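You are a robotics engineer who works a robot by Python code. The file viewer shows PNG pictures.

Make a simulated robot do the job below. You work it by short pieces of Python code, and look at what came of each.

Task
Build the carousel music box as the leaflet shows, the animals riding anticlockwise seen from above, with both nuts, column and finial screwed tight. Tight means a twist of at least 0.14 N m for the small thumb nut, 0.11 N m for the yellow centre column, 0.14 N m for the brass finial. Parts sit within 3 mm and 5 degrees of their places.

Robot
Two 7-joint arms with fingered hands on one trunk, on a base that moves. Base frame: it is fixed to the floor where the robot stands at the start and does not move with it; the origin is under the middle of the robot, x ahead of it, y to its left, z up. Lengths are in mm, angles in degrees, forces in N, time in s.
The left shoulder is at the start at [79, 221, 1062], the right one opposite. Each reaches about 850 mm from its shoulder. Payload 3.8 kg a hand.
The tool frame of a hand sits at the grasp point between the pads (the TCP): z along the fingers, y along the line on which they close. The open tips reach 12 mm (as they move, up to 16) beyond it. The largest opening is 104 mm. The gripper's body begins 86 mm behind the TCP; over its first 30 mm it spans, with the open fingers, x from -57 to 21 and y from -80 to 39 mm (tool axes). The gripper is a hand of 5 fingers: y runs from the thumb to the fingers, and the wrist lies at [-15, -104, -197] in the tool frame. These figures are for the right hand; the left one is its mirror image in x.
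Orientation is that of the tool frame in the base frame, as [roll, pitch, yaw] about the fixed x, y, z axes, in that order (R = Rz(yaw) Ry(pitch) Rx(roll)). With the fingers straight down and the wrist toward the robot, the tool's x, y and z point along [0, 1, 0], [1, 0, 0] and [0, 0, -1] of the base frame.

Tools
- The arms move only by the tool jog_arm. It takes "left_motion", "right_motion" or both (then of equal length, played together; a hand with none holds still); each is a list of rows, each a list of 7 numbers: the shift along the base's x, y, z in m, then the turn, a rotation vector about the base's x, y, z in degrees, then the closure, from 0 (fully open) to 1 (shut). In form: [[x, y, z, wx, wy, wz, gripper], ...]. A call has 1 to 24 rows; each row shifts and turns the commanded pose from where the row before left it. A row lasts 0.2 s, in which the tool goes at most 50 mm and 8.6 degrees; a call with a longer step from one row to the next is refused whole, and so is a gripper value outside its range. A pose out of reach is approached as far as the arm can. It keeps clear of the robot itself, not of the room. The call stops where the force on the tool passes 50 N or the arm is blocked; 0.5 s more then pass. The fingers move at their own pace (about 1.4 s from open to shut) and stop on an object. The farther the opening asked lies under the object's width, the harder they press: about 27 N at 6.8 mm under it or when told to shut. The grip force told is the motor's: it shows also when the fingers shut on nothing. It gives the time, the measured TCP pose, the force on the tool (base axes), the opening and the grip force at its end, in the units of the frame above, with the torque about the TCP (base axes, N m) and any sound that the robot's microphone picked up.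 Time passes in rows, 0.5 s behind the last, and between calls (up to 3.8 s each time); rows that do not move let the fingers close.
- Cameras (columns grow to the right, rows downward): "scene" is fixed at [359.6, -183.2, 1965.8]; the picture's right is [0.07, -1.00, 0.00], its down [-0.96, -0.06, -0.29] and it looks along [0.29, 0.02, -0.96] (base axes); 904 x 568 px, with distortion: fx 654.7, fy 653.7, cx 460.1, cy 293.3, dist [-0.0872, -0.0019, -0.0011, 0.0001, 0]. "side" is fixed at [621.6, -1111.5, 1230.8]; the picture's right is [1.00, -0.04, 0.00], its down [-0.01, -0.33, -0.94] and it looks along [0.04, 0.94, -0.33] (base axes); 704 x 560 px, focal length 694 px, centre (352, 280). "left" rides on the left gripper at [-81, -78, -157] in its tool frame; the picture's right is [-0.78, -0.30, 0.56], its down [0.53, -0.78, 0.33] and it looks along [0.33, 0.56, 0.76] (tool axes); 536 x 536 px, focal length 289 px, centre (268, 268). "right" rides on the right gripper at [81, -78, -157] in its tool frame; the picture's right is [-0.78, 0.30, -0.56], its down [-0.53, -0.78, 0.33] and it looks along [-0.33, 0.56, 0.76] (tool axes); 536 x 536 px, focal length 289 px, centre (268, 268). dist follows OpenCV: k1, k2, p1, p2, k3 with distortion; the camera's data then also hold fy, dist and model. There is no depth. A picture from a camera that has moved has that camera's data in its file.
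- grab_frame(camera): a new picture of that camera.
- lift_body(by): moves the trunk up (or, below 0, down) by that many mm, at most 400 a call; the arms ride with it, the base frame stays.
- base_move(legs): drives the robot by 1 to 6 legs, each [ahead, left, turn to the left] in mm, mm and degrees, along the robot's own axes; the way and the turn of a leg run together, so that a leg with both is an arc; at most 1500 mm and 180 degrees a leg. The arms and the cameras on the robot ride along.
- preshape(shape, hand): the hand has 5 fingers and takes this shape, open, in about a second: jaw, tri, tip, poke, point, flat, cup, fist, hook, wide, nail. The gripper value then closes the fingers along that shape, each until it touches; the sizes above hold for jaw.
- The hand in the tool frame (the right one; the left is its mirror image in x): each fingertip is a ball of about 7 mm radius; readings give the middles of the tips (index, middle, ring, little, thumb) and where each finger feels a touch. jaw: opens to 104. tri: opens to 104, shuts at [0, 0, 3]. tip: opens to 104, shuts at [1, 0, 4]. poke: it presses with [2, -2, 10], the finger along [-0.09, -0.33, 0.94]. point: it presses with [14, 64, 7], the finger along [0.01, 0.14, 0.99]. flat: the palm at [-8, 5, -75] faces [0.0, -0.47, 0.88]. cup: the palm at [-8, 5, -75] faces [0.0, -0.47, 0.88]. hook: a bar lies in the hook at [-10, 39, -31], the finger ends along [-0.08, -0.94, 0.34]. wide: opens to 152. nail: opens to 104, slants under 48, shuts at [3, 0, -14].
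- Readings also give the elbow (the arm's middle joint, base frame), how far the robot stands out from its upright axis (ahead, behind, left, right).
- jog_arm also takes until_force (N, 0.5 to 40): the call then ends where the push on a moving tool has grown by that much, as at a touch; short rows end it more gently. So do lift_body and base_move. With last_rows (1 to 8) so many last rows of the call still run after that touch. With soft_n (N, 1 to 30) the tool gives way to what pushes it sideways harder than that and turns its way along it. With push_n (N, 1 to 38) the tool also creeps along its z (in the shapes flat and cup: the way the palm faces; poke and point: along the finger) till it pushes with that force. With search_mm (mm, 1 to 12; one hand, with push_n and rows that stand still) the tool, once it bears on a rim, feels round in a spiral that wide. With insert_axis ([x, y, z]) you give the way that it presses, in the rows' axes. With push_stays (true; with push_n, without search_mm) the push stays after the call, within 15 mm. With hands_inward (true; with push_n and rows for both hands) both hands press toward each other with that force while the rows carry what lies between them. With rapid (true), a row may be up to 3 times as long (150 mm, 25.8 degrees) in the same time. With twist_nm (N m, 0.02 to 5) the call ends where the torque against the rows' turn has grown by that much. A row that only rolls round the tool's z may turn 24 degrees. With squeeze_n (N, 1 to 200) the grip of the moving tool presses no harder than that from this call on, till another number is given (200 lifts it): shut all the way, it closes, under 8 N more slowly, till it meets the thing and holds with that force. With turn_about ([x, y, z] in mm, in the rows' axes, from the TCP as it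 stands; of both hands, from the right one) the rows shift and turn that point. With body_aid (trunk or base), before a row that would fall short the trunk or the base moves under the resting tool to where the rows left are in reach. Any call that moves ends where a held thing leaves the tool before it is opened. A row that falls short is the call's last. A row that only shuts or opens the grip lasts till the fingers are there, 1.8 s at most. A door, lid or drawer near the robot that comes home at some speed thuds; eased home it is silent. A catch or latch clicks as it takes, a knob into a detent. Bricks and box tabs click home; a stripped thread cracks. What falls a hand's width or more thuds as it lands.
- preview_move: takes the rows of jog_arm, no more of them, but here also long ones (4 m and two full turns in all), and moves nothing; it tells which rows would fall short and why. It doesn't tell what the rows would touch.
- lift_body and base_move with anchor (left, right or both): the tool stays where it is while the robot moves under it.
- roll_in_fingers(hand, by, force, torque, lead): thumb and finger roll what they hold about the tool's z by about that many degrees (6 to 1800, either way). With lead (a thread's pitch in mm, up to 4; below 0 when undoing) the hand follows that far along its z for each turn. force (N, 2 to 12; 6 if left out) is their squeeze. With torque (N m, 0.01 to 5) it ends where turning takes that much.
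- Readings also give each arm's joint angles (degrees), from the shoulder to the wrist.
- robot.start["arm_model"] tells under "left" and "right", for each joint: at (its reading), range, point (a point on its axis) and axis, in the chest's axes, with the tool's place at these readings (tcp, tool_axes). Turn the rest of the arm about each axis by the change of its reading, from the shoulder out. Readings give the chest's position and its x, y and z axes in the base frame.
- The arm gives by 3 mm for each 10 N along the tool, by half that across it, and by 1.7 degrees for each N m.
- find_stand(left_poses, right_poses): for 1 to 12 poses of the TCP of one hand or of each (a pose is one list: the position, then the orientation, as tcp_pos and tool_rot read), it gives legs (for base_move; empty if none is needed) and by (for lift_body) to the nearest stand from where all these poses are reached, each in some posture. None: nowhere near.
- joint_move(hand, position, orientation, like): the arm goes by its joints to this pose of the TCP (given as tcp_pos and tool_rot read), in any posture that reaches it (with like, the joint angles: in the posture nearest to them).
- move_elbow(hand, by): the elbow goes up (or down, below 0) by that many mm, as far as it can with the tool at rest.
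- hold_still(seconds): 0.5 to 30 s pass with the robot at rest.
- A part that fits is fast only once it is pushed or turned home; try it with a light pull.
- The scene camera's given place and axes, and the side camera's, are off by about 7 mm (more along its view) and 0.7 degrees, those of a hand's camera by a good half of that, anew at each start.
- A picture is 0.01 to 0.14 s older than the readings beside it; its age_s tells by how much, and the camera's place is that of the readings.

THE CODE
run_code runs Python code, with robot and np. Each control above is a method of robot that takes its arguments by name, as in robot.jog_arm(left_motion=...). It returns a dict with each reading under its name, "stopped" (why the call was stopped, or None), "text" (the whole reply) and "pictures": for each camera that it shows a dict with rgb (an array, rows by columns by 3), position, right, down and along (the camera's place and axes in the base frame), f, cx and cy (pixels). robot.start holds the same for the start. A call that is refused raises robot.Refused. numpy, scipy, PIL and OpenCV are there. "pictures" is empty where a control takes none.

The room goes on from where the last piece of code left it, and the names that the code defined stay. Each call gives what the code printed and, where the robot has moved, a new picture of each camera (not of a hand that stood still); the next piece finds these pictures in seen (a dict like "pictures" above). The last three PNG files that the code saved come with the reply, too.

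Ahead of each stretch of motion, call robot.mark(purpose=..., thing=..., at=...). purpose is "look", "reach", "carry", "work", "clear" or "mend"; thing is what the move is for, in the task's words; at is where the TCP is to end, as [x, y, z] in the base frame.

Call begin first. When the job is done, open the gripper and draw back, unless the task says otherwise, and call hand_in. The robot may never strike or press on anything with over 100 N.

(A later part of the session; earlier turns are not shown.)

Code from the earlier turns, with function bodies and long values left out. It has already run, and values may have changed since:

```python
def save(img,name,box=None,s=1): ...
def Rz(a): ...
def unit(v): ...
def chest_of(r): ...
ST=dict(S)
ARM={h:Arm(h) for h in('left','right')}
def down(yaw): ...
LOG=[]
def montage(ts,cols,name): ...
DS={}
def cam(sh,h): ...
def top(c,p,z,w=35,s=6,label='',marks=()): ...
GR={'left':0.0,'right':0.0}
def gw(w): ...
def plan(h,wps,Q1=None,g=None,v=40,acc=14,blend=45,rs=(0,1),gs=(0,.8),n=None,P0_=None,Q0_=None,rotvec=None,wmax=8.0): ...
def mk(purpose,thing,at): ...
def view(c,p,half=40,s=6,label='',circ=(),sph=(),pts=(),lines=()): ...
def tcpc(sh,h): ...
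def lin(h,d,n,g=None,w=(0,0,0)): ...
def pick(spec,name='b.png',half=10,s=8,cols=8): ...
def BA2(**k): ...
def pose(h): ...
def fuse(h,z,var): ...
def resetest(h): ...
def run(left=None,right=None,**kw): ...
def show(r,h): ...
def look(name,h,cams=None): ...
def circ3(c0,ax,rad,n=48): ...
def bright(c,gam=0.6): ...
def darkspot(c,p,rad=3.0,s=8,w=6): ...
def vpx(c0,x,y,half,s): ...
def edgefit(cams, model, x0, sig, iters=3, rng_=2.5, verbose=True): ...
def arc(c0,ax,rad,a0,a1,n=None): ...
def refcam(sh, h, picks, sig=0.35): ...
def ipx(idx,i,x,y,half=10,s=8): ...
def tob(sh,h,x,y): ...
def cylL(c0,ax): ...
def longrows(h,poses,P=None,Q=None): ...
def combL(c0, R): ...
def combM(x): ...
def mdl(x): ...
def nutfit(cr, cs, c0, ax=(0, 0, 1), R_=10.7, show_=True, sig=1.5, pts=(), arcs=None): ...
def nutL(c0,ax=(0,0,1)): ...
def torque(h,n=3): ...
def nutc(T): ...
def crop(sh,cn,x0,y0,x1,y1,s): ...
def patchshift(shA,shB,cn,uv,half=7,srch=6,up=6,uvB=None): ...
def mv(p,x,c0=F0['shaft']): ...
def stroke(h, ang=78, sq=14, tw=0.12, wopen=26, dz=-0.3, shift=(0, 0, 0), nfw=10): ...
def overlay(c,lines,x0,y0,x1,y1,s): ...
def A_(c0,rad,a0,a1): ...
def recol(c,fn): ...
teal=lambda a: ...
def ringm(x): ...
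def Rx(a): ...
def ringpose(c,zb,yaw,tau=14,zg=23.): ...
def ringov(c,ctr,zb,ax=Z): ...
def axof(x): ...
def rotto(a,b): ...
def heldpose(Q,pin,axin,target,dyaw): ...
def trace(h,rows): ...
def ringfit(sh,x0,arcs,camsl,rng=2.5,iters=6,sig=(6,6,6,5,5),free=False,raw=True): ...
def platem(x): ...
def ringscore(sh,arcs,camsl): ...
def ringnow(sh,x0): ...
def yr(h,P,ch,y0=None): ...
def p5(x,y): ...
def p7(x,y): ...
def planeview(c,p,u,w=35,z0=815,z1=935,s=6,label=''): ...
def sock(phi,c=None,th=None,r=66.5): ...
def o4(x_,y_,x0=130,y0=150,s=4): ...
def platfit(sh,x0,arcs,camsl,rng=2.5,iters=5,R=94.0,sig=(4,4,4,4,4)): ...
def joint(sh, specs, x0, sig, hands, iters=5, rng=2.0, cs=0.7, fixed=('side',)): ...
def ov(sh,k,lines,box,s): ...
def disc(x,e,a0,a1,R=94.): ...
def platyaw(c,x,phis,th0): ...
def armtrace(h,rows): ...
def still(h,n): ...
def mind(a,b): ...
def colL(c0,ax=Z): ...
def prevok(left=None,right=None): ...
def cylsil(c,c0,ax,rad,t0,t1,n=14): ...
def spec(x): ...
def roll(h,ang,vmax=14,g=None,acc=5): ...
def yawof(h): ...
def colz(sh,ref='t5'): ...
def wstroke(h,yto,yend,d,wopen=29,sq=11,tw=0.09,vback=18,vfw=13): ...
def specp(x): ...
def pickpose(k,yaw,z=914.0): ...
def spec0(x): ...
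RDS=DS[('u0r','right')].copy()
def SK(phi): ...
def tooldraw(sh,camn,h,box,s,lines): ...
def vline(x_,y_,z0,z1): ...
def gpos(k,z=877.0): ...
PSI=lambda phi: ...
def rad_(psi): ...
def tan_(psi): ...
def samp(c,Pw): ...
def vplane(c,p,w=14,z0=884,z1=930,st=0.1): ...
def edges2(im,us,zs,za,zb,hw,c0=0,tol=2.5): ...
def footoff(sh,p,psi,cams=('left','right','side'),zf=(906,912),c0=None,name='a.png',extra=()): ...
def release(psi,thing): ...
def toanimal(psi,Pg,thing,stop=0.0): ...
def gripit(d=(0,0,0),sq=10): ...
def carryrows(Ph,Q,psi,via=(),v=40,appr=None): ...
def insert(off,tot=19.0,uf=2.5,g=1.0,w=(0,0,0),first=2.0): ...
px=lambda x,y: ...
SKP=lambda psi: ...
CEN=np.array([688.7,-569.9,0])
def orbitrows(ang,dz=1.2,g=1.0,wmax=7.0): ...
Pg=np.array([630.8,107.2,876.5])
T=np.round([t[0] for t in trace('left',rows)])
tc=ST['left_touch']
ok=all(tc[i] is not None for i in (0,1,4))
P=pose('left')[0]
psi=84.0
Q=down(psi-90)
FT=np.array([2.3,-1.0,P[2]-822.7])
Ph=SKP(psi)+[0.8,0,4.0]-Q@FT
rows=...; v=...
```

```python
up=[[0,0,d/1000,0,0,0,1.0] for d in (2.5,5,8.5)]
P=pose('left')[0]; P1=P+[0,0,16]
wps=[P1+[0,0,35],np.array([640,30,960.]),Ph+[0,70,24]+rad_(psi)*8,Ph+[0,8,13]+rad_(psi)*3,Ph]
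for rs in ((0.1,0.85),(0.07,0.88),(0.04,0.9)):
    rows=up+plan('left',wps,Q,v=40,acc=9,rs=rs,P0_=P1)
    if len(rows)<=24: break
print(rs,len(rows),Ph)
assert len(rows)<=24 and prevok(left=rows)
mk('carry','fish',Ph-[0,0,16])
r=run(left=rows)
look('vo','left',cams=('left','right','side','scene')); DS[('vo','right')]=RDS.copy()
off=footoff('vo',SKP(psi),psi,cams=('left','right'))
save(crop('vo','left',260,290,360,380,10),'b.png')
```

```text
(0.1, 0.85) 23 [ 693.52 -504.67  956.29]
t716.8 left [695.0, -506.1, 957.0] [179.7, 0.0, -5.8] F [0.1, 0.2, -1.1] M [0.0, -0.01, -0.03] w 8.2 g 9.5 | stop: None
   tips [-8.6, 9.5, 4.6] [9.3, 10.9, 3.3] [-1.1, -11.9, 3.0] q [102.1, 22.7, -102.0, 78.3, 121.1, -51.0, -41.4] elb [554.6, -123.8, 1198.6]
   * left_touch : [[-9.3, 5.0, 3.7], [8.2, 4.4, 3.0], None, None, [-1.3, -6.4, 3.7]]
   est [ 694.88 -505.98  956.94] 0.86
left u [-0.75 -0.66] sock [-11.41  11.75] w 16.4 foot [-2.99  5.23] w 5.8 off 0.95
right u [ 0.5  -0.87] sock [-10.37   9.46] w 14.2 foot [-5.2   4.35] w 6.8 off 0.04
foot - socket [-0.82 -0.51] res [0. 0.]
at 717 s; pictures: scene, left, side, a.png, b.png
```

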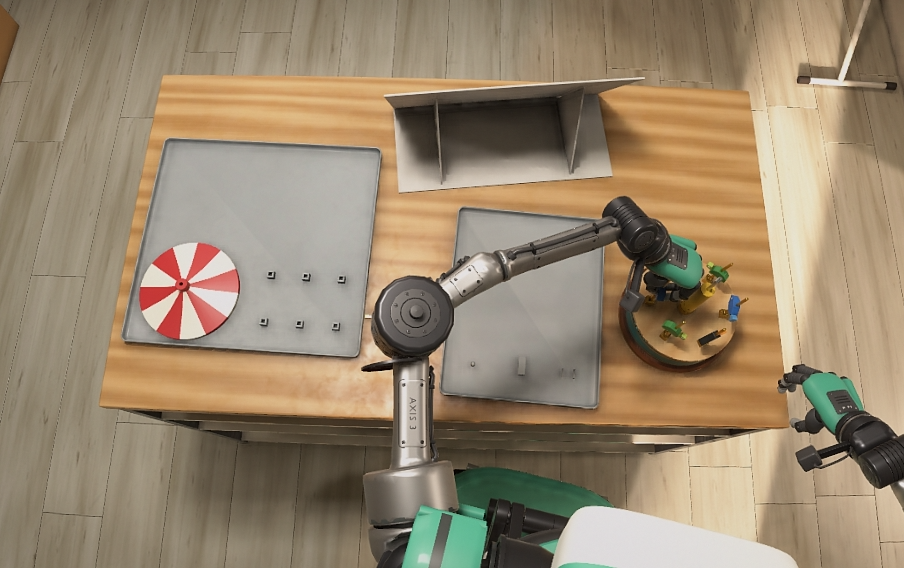

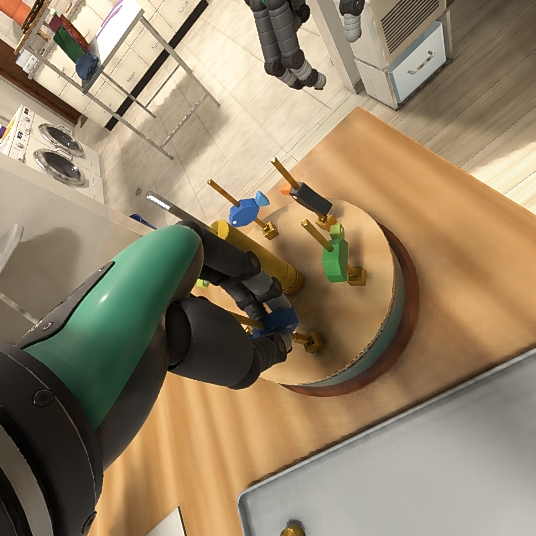

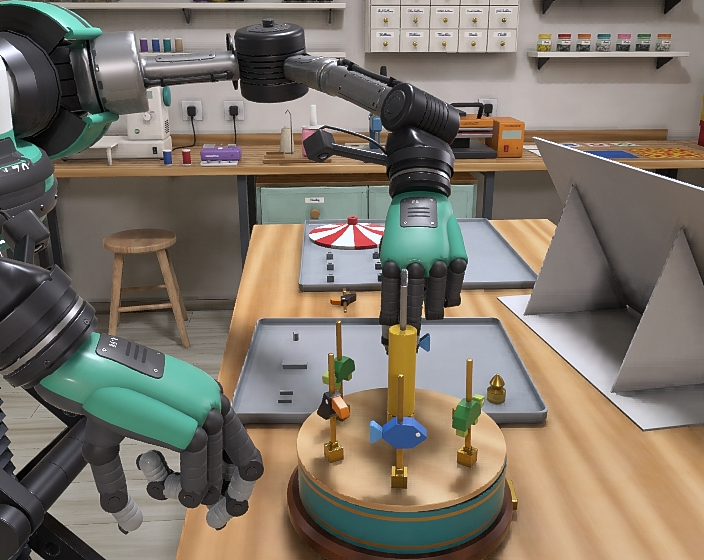

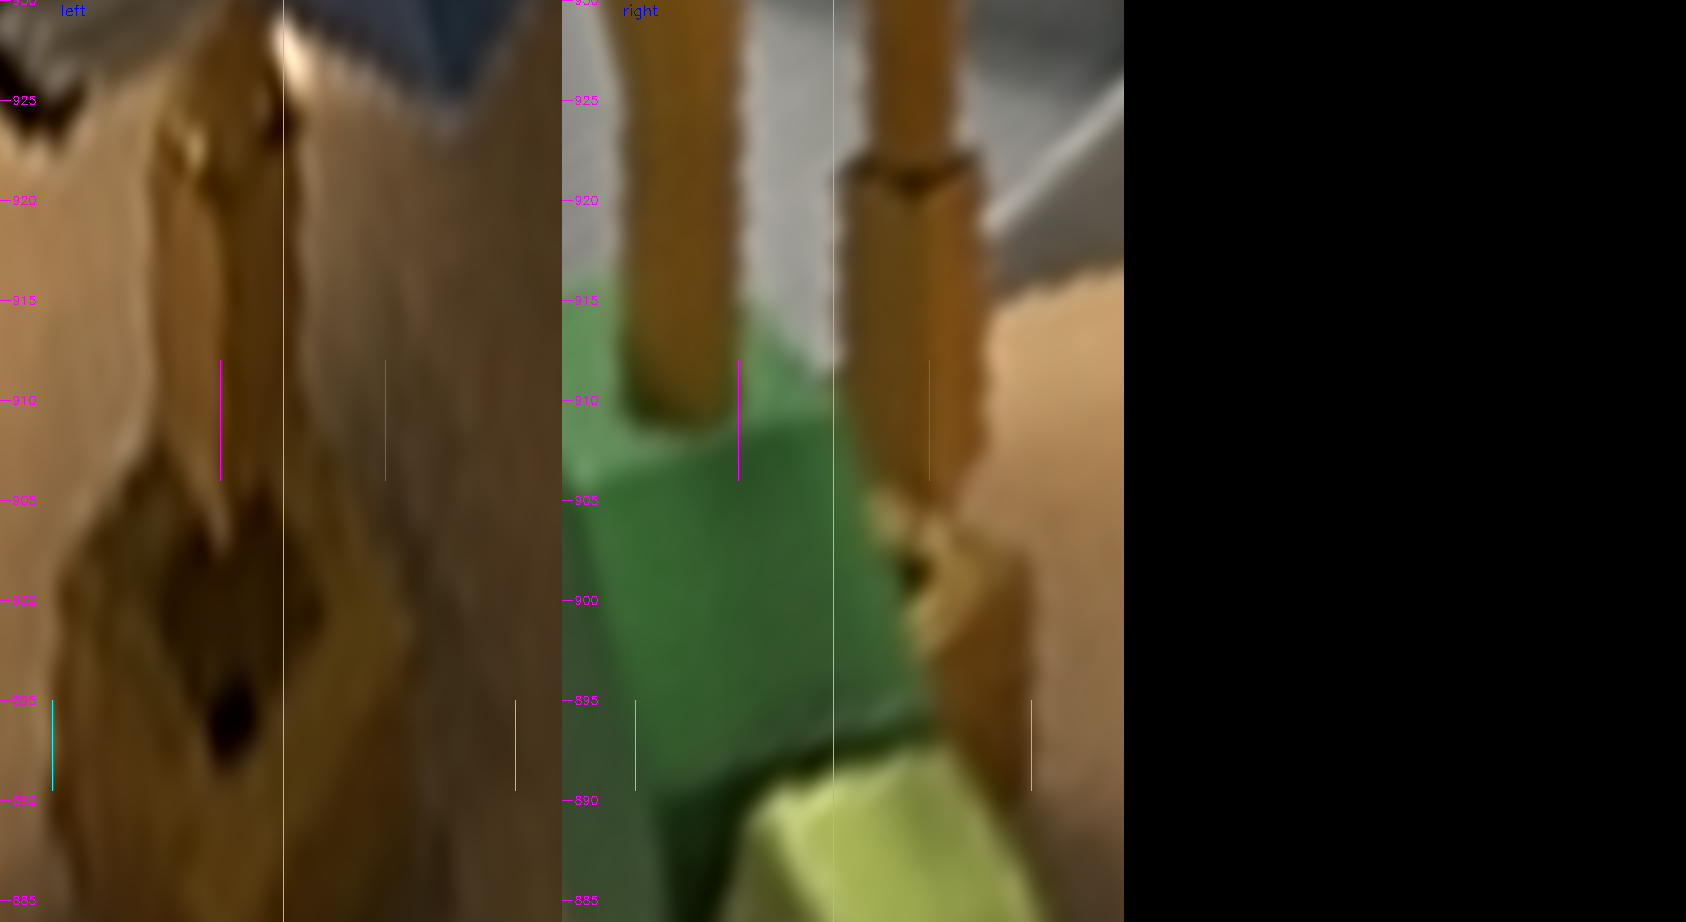

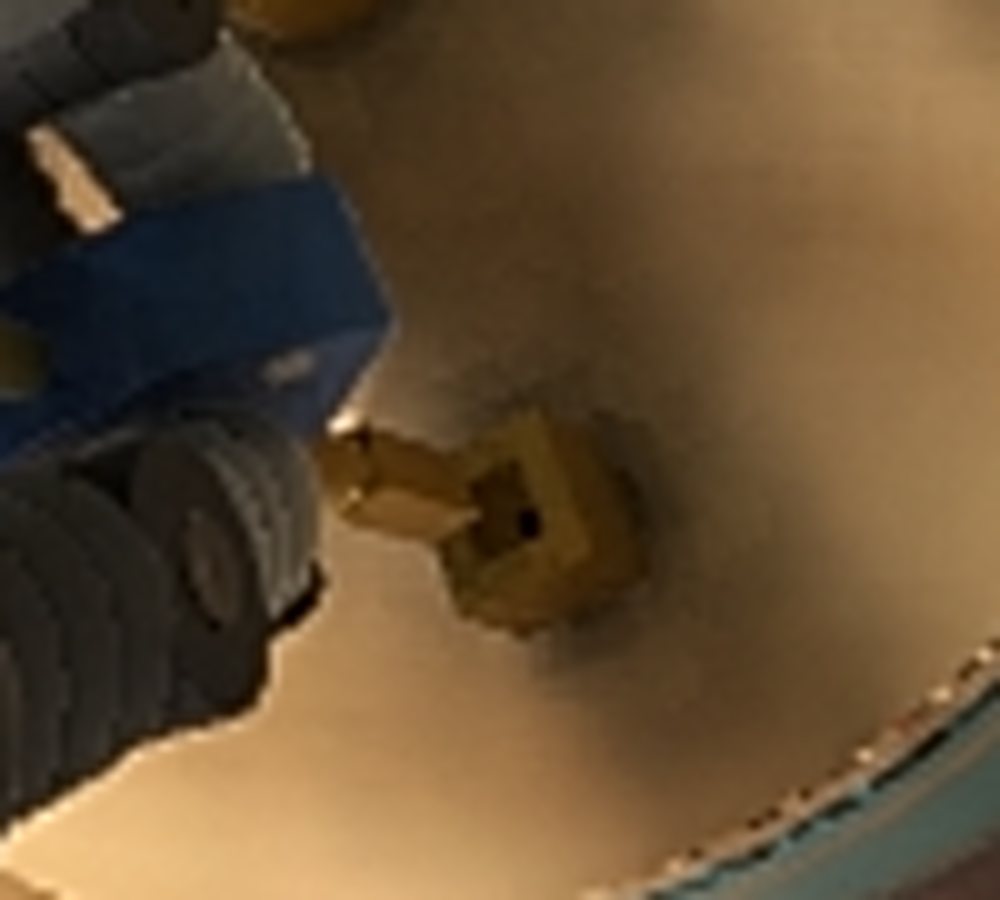

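```python
z0=pose('left')[0][2]
r=insert([2.15,-1.95],tot=20.6,first=3,uf=3.2)
look('vp','left',cams=('left','right','side','scene')); DS[('vp','right')]=RDS.copy()
print('dz',pose('left')[0][2]-z0)
off=footoff('vp',SKP(psi),psi,zf=(907,912),cams=('left','right'))
```

```text
t719.8 left [692.8, -502.7, 937.9] [179.7, -0.1, -5.8] F [0.5, 0.9, 1.4] M [0.02, -0.01, -0.02] w 6.7 g 9.9 | stop: stopped in row 11 (left hand): the force on the tool changed by as much as was asked; the commanded pose now lies on the row's line, as far along as the tool got
   tips [-8.6, 9.5, 4.6] [9.3, 9.5, 3.7] [0.0, -12.3, 3.0] q [101.3, 22.9, -103.8, 79.0, 121.1, -48.7, -42.1] elb [553.2, -122.3, 1193.7]
   * left_touch : [[-9.0, 4.7, 3.7], [8.9, 5.2, 4.3], None, None, [0.0, -6.6, 2.9]]
   est [ 692.8 -502.7  937.9] 0.89
dz -17.880156183495274
left u [-0.74 -0.67] sock [-11.33  11.45] w 16.1 foot [-4.28  3.4 ] w 5.4 off -0.50
right u [ 0.5  -0.87] sock [-8.03  9.18] w 12.3 foot [-1.5   2.69] w 3.0 off 0.02
foot - socket [0.46 0.24] res [ 0. -0.]
at 720 s; pictures: scene, left, side, a.png
```

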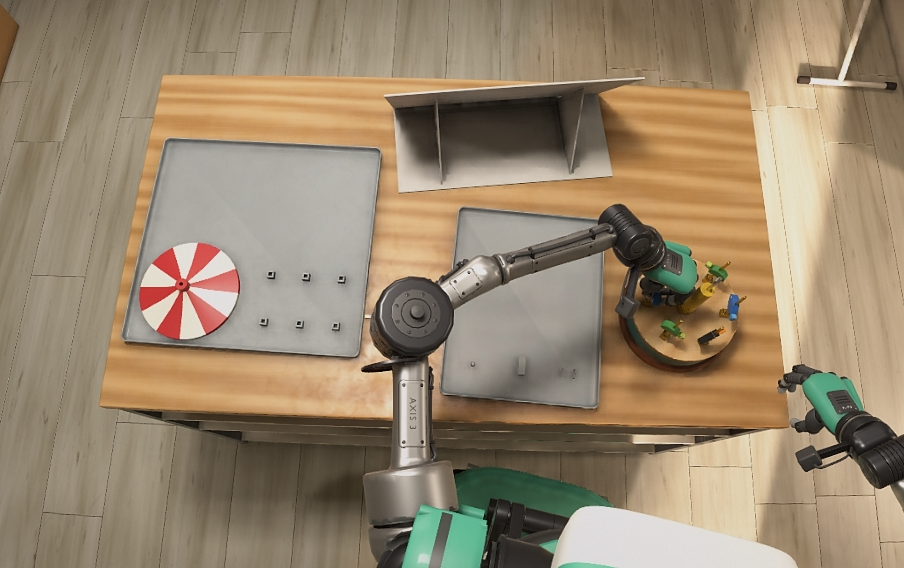

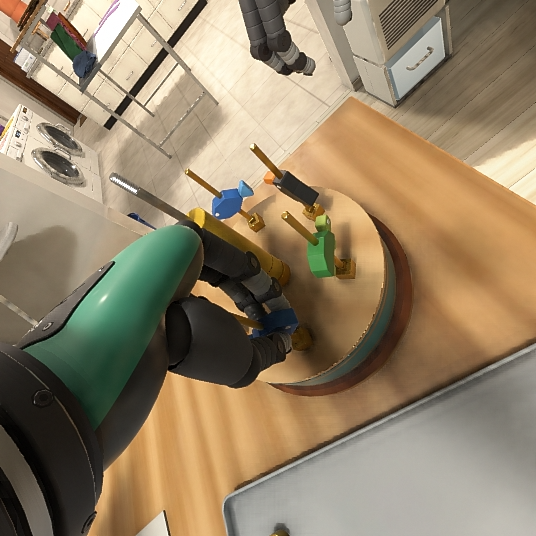

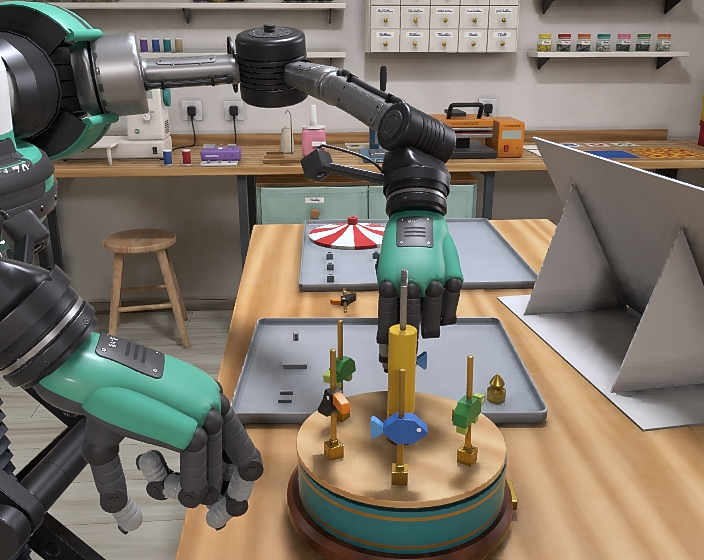

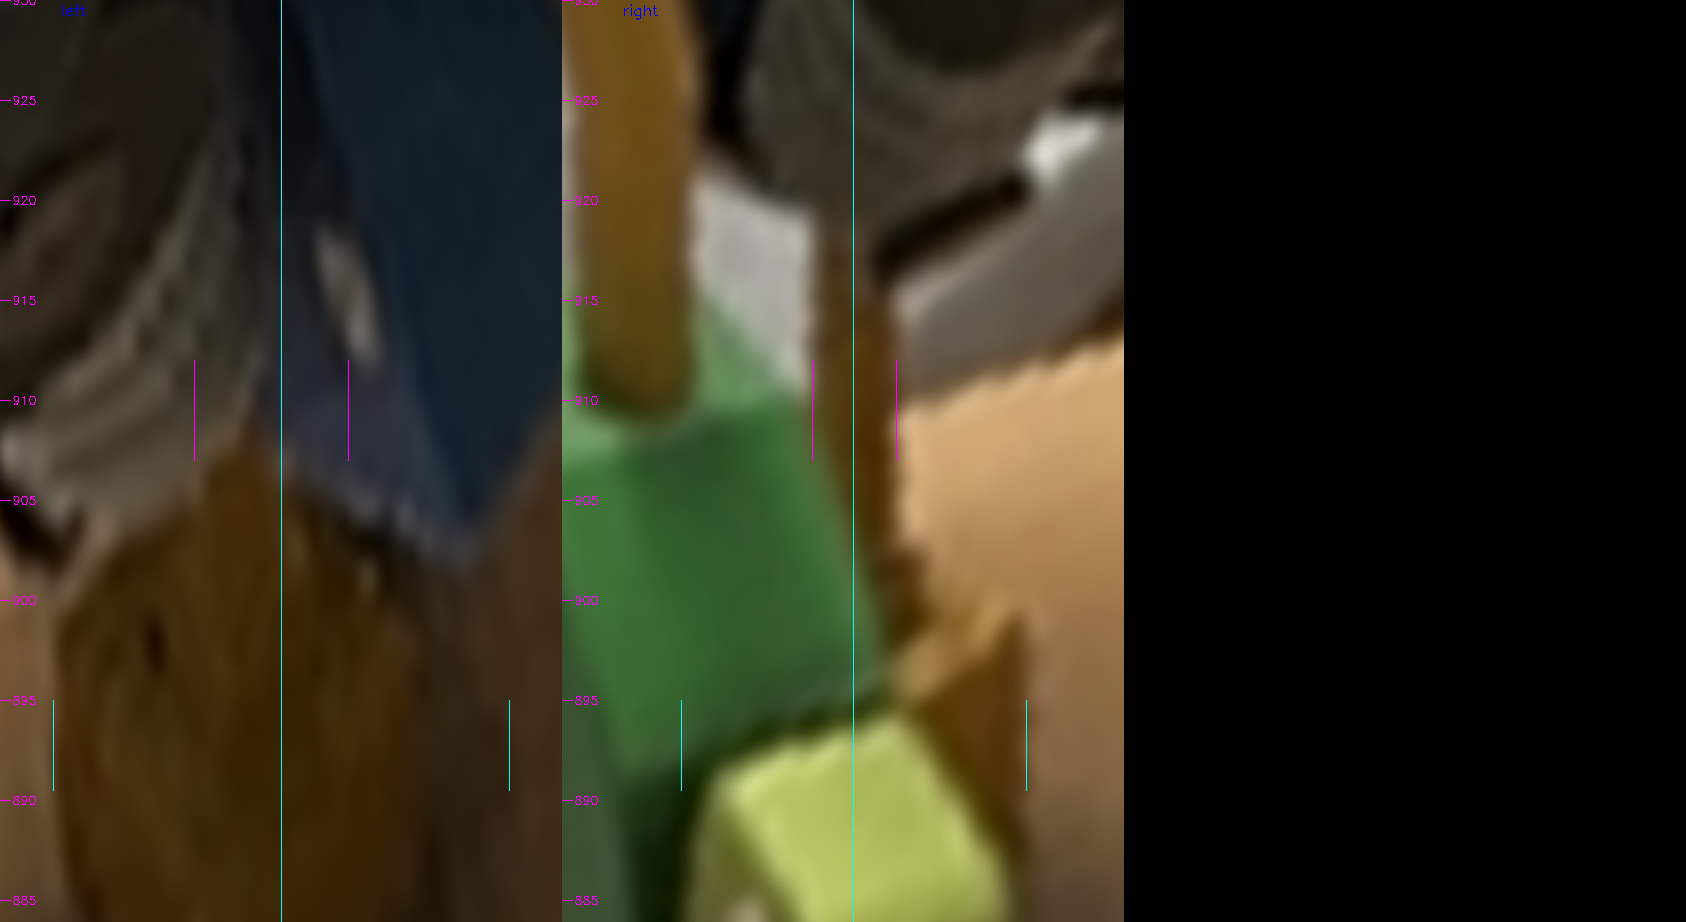

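```python
print([ (l[1]) for l in LOG if l[0]=='preshape'])
print([m for m in dir(ARM['left']) if not m.startswith('_')])
import inspect
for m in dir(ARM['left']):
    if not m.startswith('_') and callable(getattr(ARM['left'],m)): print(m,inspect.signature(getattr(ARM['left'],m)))
ch=chest_of(ST); q=np.array(ST['left_joint angles'])
Qp=down(61.5); Pp=np.array([655,-55,832.5])
res=ARM['left'].ik(Pp,Qp,ch,np.array([100,90,-100,110,70,-50,0.]),it=100,center=8); print(res)
for ps in (85.4,115,145):
    Qt=Rz(ps+90-181.3)@Rx(-90)@Qp; Pt=SKP(ps)+[0,0,36.5]+rad_(ps)*6.5
    res2=ARM['left'].ik(Pt,Qt,ch,res[0],it=200,center=8); print(ps,res2, 'wrist',Pt+Qt@np.array([15,-104,-197.]))
```

```text
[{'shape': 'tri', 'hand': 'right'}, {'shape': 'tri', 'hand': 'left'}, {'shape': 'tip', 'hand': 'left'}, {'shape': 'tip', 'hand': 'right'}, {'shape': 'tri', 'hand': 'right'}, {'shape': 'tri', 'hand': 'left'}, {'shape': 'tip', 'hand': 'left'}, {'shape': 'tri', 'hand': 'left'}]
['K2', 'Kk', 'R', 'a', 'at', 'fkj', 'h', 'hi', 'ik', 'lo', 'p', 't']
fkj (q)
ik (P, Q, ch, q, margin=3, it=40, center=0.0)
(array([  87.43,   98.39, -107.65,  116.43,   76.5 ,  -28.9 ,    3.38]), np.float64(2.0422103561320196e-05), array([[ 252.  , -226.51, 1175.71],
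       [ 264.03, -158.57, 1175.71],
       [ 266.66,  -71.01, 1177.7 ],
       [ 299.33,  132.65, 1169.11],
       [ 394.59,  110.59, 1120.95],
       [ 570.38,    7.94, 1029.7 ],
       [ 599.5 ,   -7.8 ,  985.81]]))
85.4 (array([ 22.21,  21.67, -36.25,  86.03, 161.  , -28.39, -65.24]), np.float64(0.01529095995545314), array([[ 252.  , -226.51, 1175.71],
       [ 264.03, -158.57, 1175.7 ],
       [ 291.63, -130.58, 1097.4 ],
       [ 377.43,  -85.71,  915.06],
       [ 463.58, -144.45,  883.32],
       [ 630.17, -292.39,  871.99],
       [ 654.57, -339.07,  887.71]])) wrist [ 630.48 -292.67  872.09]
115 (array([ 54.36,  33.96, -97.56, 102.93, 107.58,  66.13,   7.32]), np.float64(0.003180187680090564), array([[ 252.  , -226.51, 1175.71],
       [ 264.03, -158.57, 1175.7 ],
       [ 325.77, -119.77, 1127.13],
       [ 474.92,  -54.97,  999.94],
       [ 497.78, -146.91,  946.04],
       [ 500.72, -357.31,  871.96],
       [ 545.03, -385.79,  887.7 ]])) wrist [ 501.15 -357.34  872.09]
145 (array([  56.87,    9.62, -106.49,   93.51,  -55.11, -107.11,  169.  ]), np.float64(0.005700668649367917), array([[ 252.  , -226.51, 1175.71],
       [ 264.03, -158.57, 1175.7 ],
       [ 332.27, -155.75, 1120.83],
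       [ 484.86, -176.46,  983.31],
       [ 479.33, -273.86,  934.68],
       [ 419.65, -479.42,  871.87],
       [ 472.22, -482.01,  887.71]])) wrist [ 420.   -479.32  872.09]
at 720 s; pictures: none, as the robot has not moved
```

```python
ts=[]
for sh in ('vo','vk','vi'):
    P_,Q_=tcpc(sh,'left'); w=P_+Q_@np.array([15,-104,-197.]); c=cam(sh,'side')
    ts.append(view(c,w,half=90,s=3,label=sh,sph=[(w,30),(w,45),(w,60)]))
montage(ts,3,'a.png')
t=top(cam('v0','scene'),[610,-290,823],826,w=130,s=3,label='scene')
t2=planeview(cam('v0','side'),np.array([612,-272,823.]),np.array([1.,0,0]),w=60,z0=810,z1=860,s=6,label='block')
montage([t,t2],2,'b.png')
```

```text
Traceback (most recent call last):
  File "code219", line 9, in <module>
    montage([t,t2],2,'b.png')
    ~~~~~~~^^^^^^^^^^^^^^^^^^
  File "code21", line 26, in montage
    save(np.vstack([np.hstack(ts[i:i+cols]) for i in range(0,len(ts),cols)]),name)
                    ~~~~~~~~~^^^^^^^^^^^^^^
ValueError: all the input array dimensions except for the concatenation axis must match exactly, but along dimension 0, the array at index 0 has size 780 and the array at index 1 has size 300
at 720 s; pictures: a.png
```

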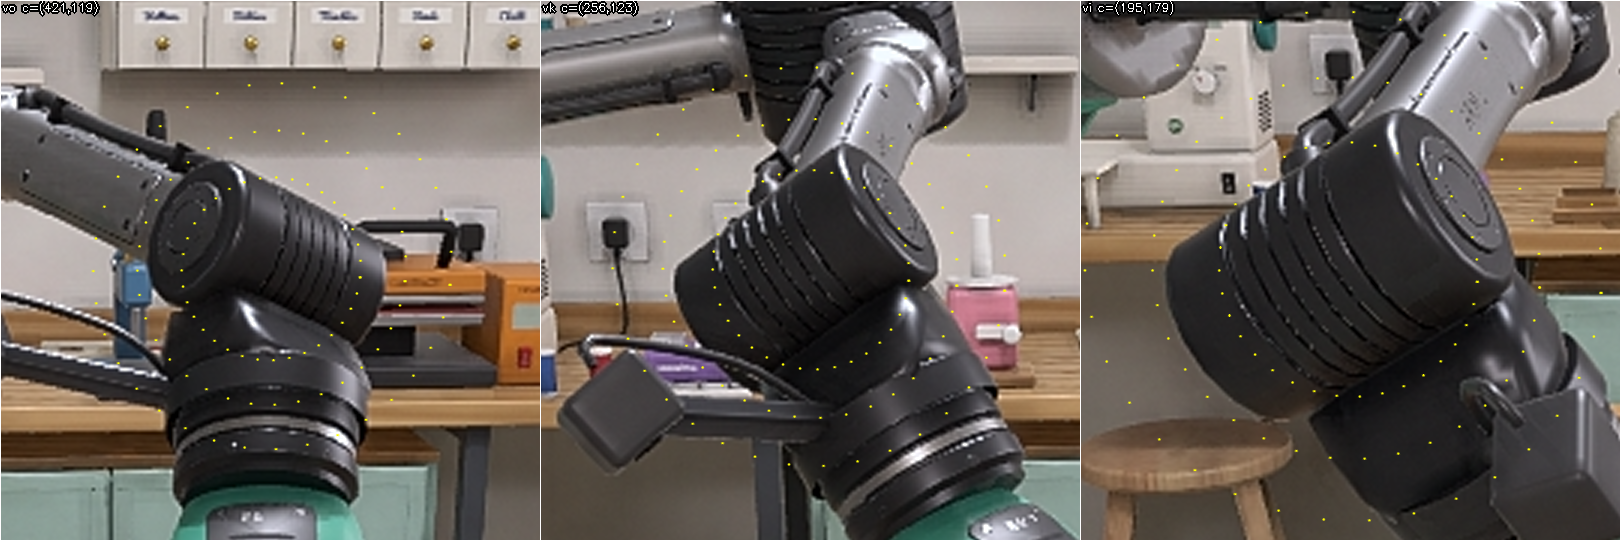

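```python
save(top(cam('v0','scene'),[610,-290,823],826,w=130,s=3,label='scene'),'a.png')
save(planeview(cam('v0','side'),np.array([612,-268,823.]),np.array([1.,0,0]),w=60,z0=800,z1=880,s=8,label='block'),'b.png')
def wristinfo(P_,Q_,q0,center=3):
    q_,e,pts=ARM['left'].ik(P_,Q_,chest_of(ST),q0,it=200,center=center)
    fa=unit(pts[5]-pts[4]); ha=Q_@np.array([0,0.602,0.799]); ax=unit(np.cross(fa,ha))
    return np.round(q_),round(float(e),2),np.round(pts[3]),np.round(pts[5]),'j6 axis tilt %.0f'%np.degrees(np.arcsin(abs(ax[2])))
for yp in (61.5,66,70):
    Qt=Rz(85.4+90-181.3)@Rx(-90)@down(yp); Pt=SKP(85.4)+[0,0,36.5]+rad_(85.4)*6.5
    for q0 in ([22,21,-36,86,161,-28,-65],[70,40,-90,86,150,20,-20],[80,30,-100,80,100,50,0]):
        print(yp,wristinfo(Pt,Qt,np.array(q0,float),0))
```

```text
61.5 (array([ 22.,  22., -36.,  86., 161., -28., -65.]), 0.02, array([377., -86., 915.]), array([ 630., -292.,  872.]), 'j6 axis tilt 46')
61.5 (array([ 46.,  37., -74.,  86.,  47.,  34.,  71.]), 0.0, array([455., -39., 988.]), array([ 630., -292.,  872.]), 'j6 axis tilt 4')
61.5 (array([  74.,   35., -112.,   86.,   80.,   52.,   58.]), 0.0, array([ 516.,  -54., 1068.]), array([ 630., -292.,  872.]), 'j6 axis tilt 8')
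66 (array([ 22.,  23., -38.,  88., 161., -24., -61.]), 0.0, array([378., -78., 918.]), array([ 626., -292.,  879.]), 'j6 axis tilt 47')
66 (array([ 13.,   6., -17.,  88., 118., -36., -34.]), 0.04, array([ 330., -147.,  890.]), array([ 625., -292.,  879.]), 'j6 axis tilt 70')
66 (array([  74.,   37., -111.,   88.,   82.,   49.,   59.]), 0.0, array([ 514.,  -48., 1070.]), array([ 625., -292.,  879.]), 'j6 axis tilt 11')
70 (array([ 23.,  25., -39.,  90., 161., -21., -56.]), 0.04, array([380., -71., 921.]), array([ 622., -292.,  885.]), 'j6 axis tilt 48')
70 (array([ 19.,  21., -33.,  90., 146., -23., -45.]), 0.0, array([366., -86., 910.]), array([ 622., -292.,  885.]), 'j6 axis tilt 59')
70 (array([  74.,   38., -110.,   90.,   84.,   46.,   60.]), 0.01, array([ 512.,  -43., 1071.]), array([ 622., -292.,  885.]), 'j6 axis tilt 13')
at 720 s; pictures: a.png, b.png
```

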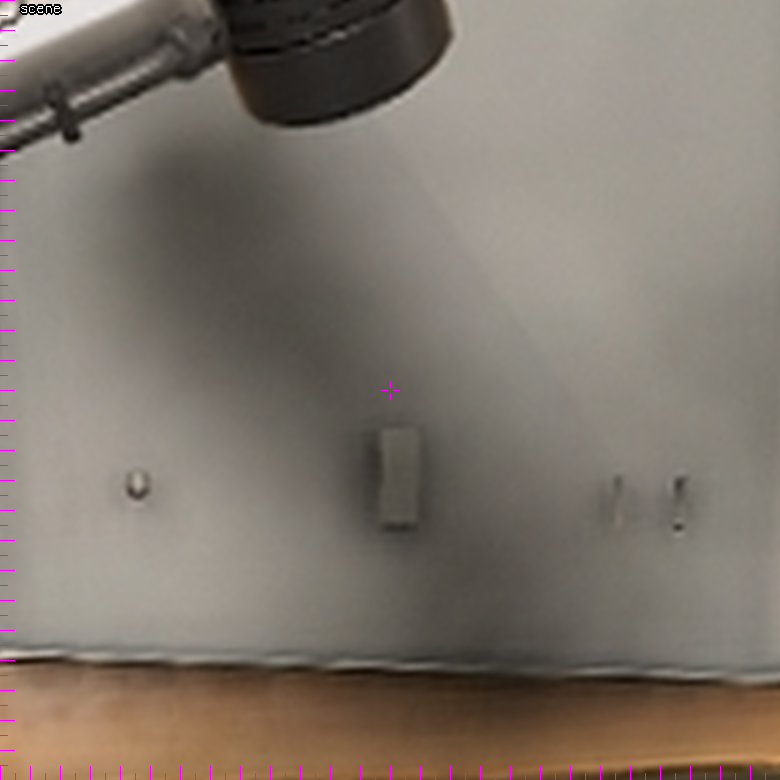

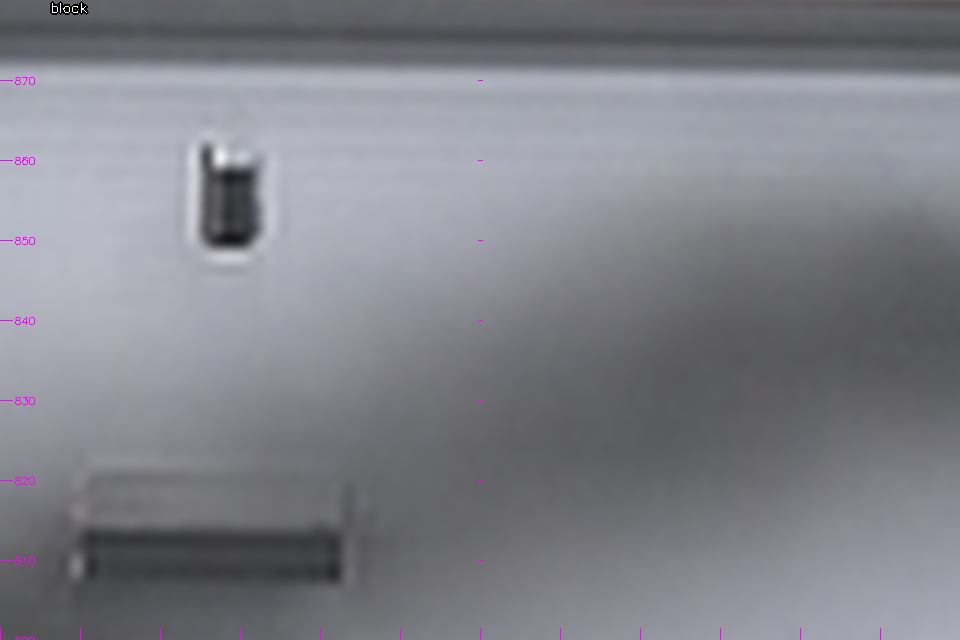

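```python
rows=orbitrows(62.0,dz=0.3); print(len(rows)); assert prevok(left=rows)
P=pose('left')[0]; Pe=CEN+Rz(62)@(P-CEN)
mk('work','platform',Pe)
r=run(left=rows,until_force=3.5,squeeze_n=5)
look('vq','left',cams=('left','right','side','scene')); DS[('vq','right')]=RDS.copy()
save(crop('vq','side',280,250,520,530,4),'a.png')
```

```text
13
t723.9 left [632.9, -533.6, 937.9] [-180.0, -0.1, 55.3] F [0.1, -0.2, 1.6] M [-0.01, 0.02, 0.02] w 7.3 g 5.1 | stop: stopped in row 13 (left hand): the force on the tool changed by as much as was asked; the commanded pose now lies on the row's line, as far along as the tool got
   tips [-8.8, 10.3, 4.1] [9.3, 9.5, 3.7] [0.5, -12.4, 2.0] q [120.3, 12.6, -119.6, 105.5, 66.1, -48.9, 82.3] elb [534.4, -166.6, 1279.6]
   * left_touch : [[-7.9, 4.6, 4.4], [9.6, 4.8, 4.6], None, None, [0.5, -7.0, 2.7]]
   est [ 632.9 -533.6  937.9] 0.89
at 724 s; pictures: scene, left, side, a.png
```

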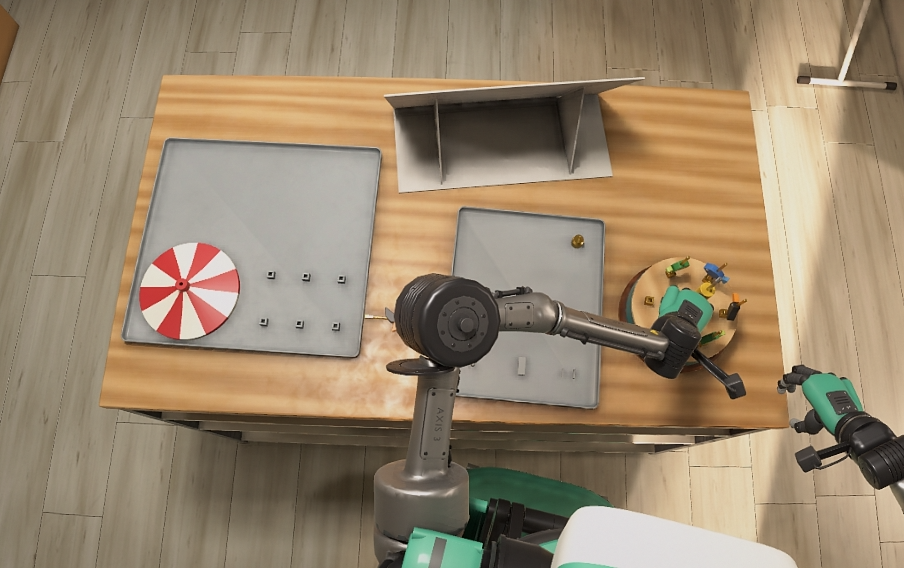

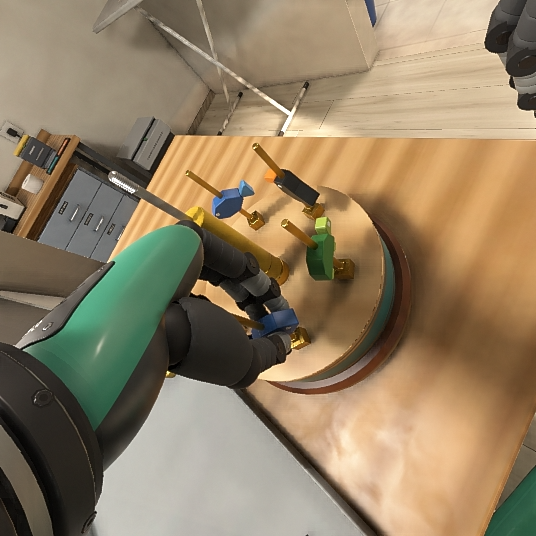

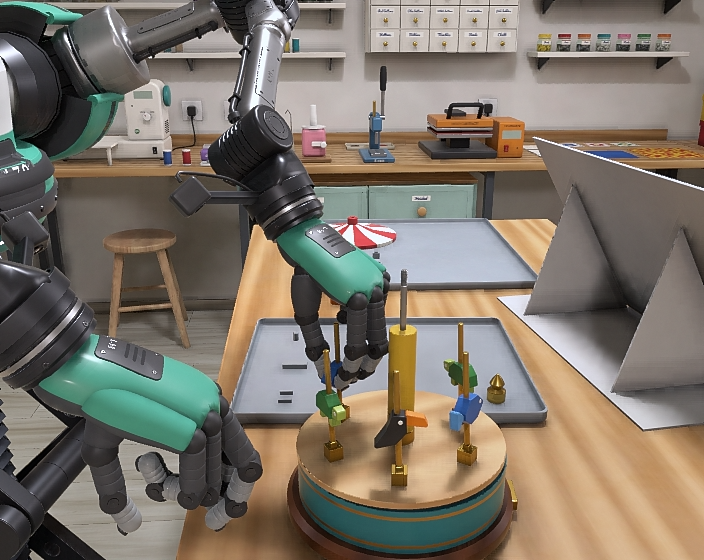

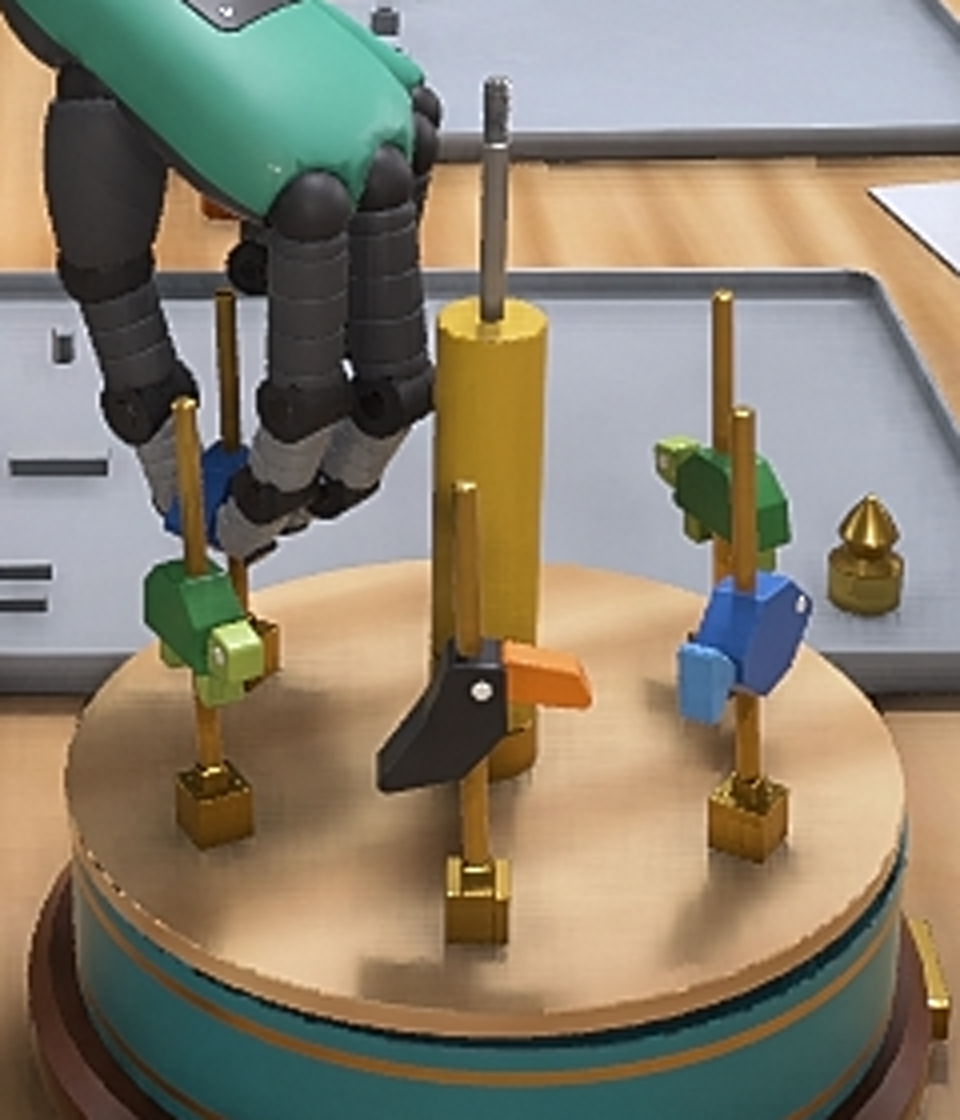

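```python
r=release(144,'fish'); GR['left']=gw(21)
Pg=np.array([655.3,-53.7,832.5]); Qg=down(64.5)
P=pose('left')[0]
wps=[P+[0,0,40],P+[0,0,74]+rad_(144)*8-tan_(144)*14,np.array([645,-380,1000.]),Pg+[0,-60,85],Pg+[0,0,40],Pg+[0,0,20]]
rows=plan('left',wps,Qg,g=gw(28),v=44,acc=10,rs=(0.2,0.75),gs=(0.25,0.55))
T=np.round([t[0] for t in trace('left',rows)]); print(len(rows),T.tolist())
if len(rows)<=24 and prevok(left=rows):
    mk('mend','toucan',Pg)
    r=run(left=rows)
    look('w0','left',cams=('left','right','side','scene')); DS[('w0','right')]=RDS.copy()
    save(crop('w0','left',200,240,400,420,5),'a.png')
    save(top(cam('w0','left'),[652,-55,826],832,w=45,s=10,label='z832'),'b.png')
    save(crop('w0','side',300,240,400,330,10),'c.png')
```

```text
t725.4 left [633.1, -533.7, 937.5] [-180.0, -0.1, 55.3] F [0.9, 0.3, 0.5] M [0.0, -0.02, 0.02] w 19.3 g 0.1 | stop: None
   tips [-7.4, 17.9, 3.3] [7.5, 18.4, 3.1] [1.4, -18.6, 3.1] q [120.3, 12.6, -119.6, 105.4, 66.1, -48.8, 82.3] elb [534.4, -166.6, 1279.6]
   * left_mean force : [-0.08, -0.02, 0.54]
   est [ 633.08 -533.93  938.06] 0.63
17 [[633.0, -534.0, 948.0], [633.0, -533.0, 967.0], [634.0, -526.0, 995.0], [637.0, -491.0, 1009.0], [640.0, -449.0, 1006.0], [643.0, -406.0, 1002.0], [645.0, -364.0, 994.0], [647.0, -323.0, 982.0], [649.0, -282.0, 970.0], [650.0, -242.0, 957.0], [652.0, -201.0, 944.0], [654.0, -160.0, 932.0], [655.0, -120.0, 917.0], [655.0, -87.0, 897.0], [655.0, -64.0, 878.0], [655.0, -54.0, 862.0], [655.0, -54.0, 852.0]]
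t729.3 left [655.9, -54.2, 853.4] [179.7, 0.1, 64.5] F [0.7, -0.8, -0.2] M [0.03, 0.03, -0.05] w 24.7 g 0.1 | stop: None
   tips [-7.7, 20.5, 3.7] [8.5, 20.9, 4.3] [-0.5, -21.2, 3.2] q [110.6, 102.2, -125.3, 118.9, 72.2, -35.9, 6.9] elb [281.8, 132.3, 1154.4]
   est [655.78 -54.1  853.23] 0.8
at 729 s; pictures: scene, left, side, a.png, b.png, c.png
```

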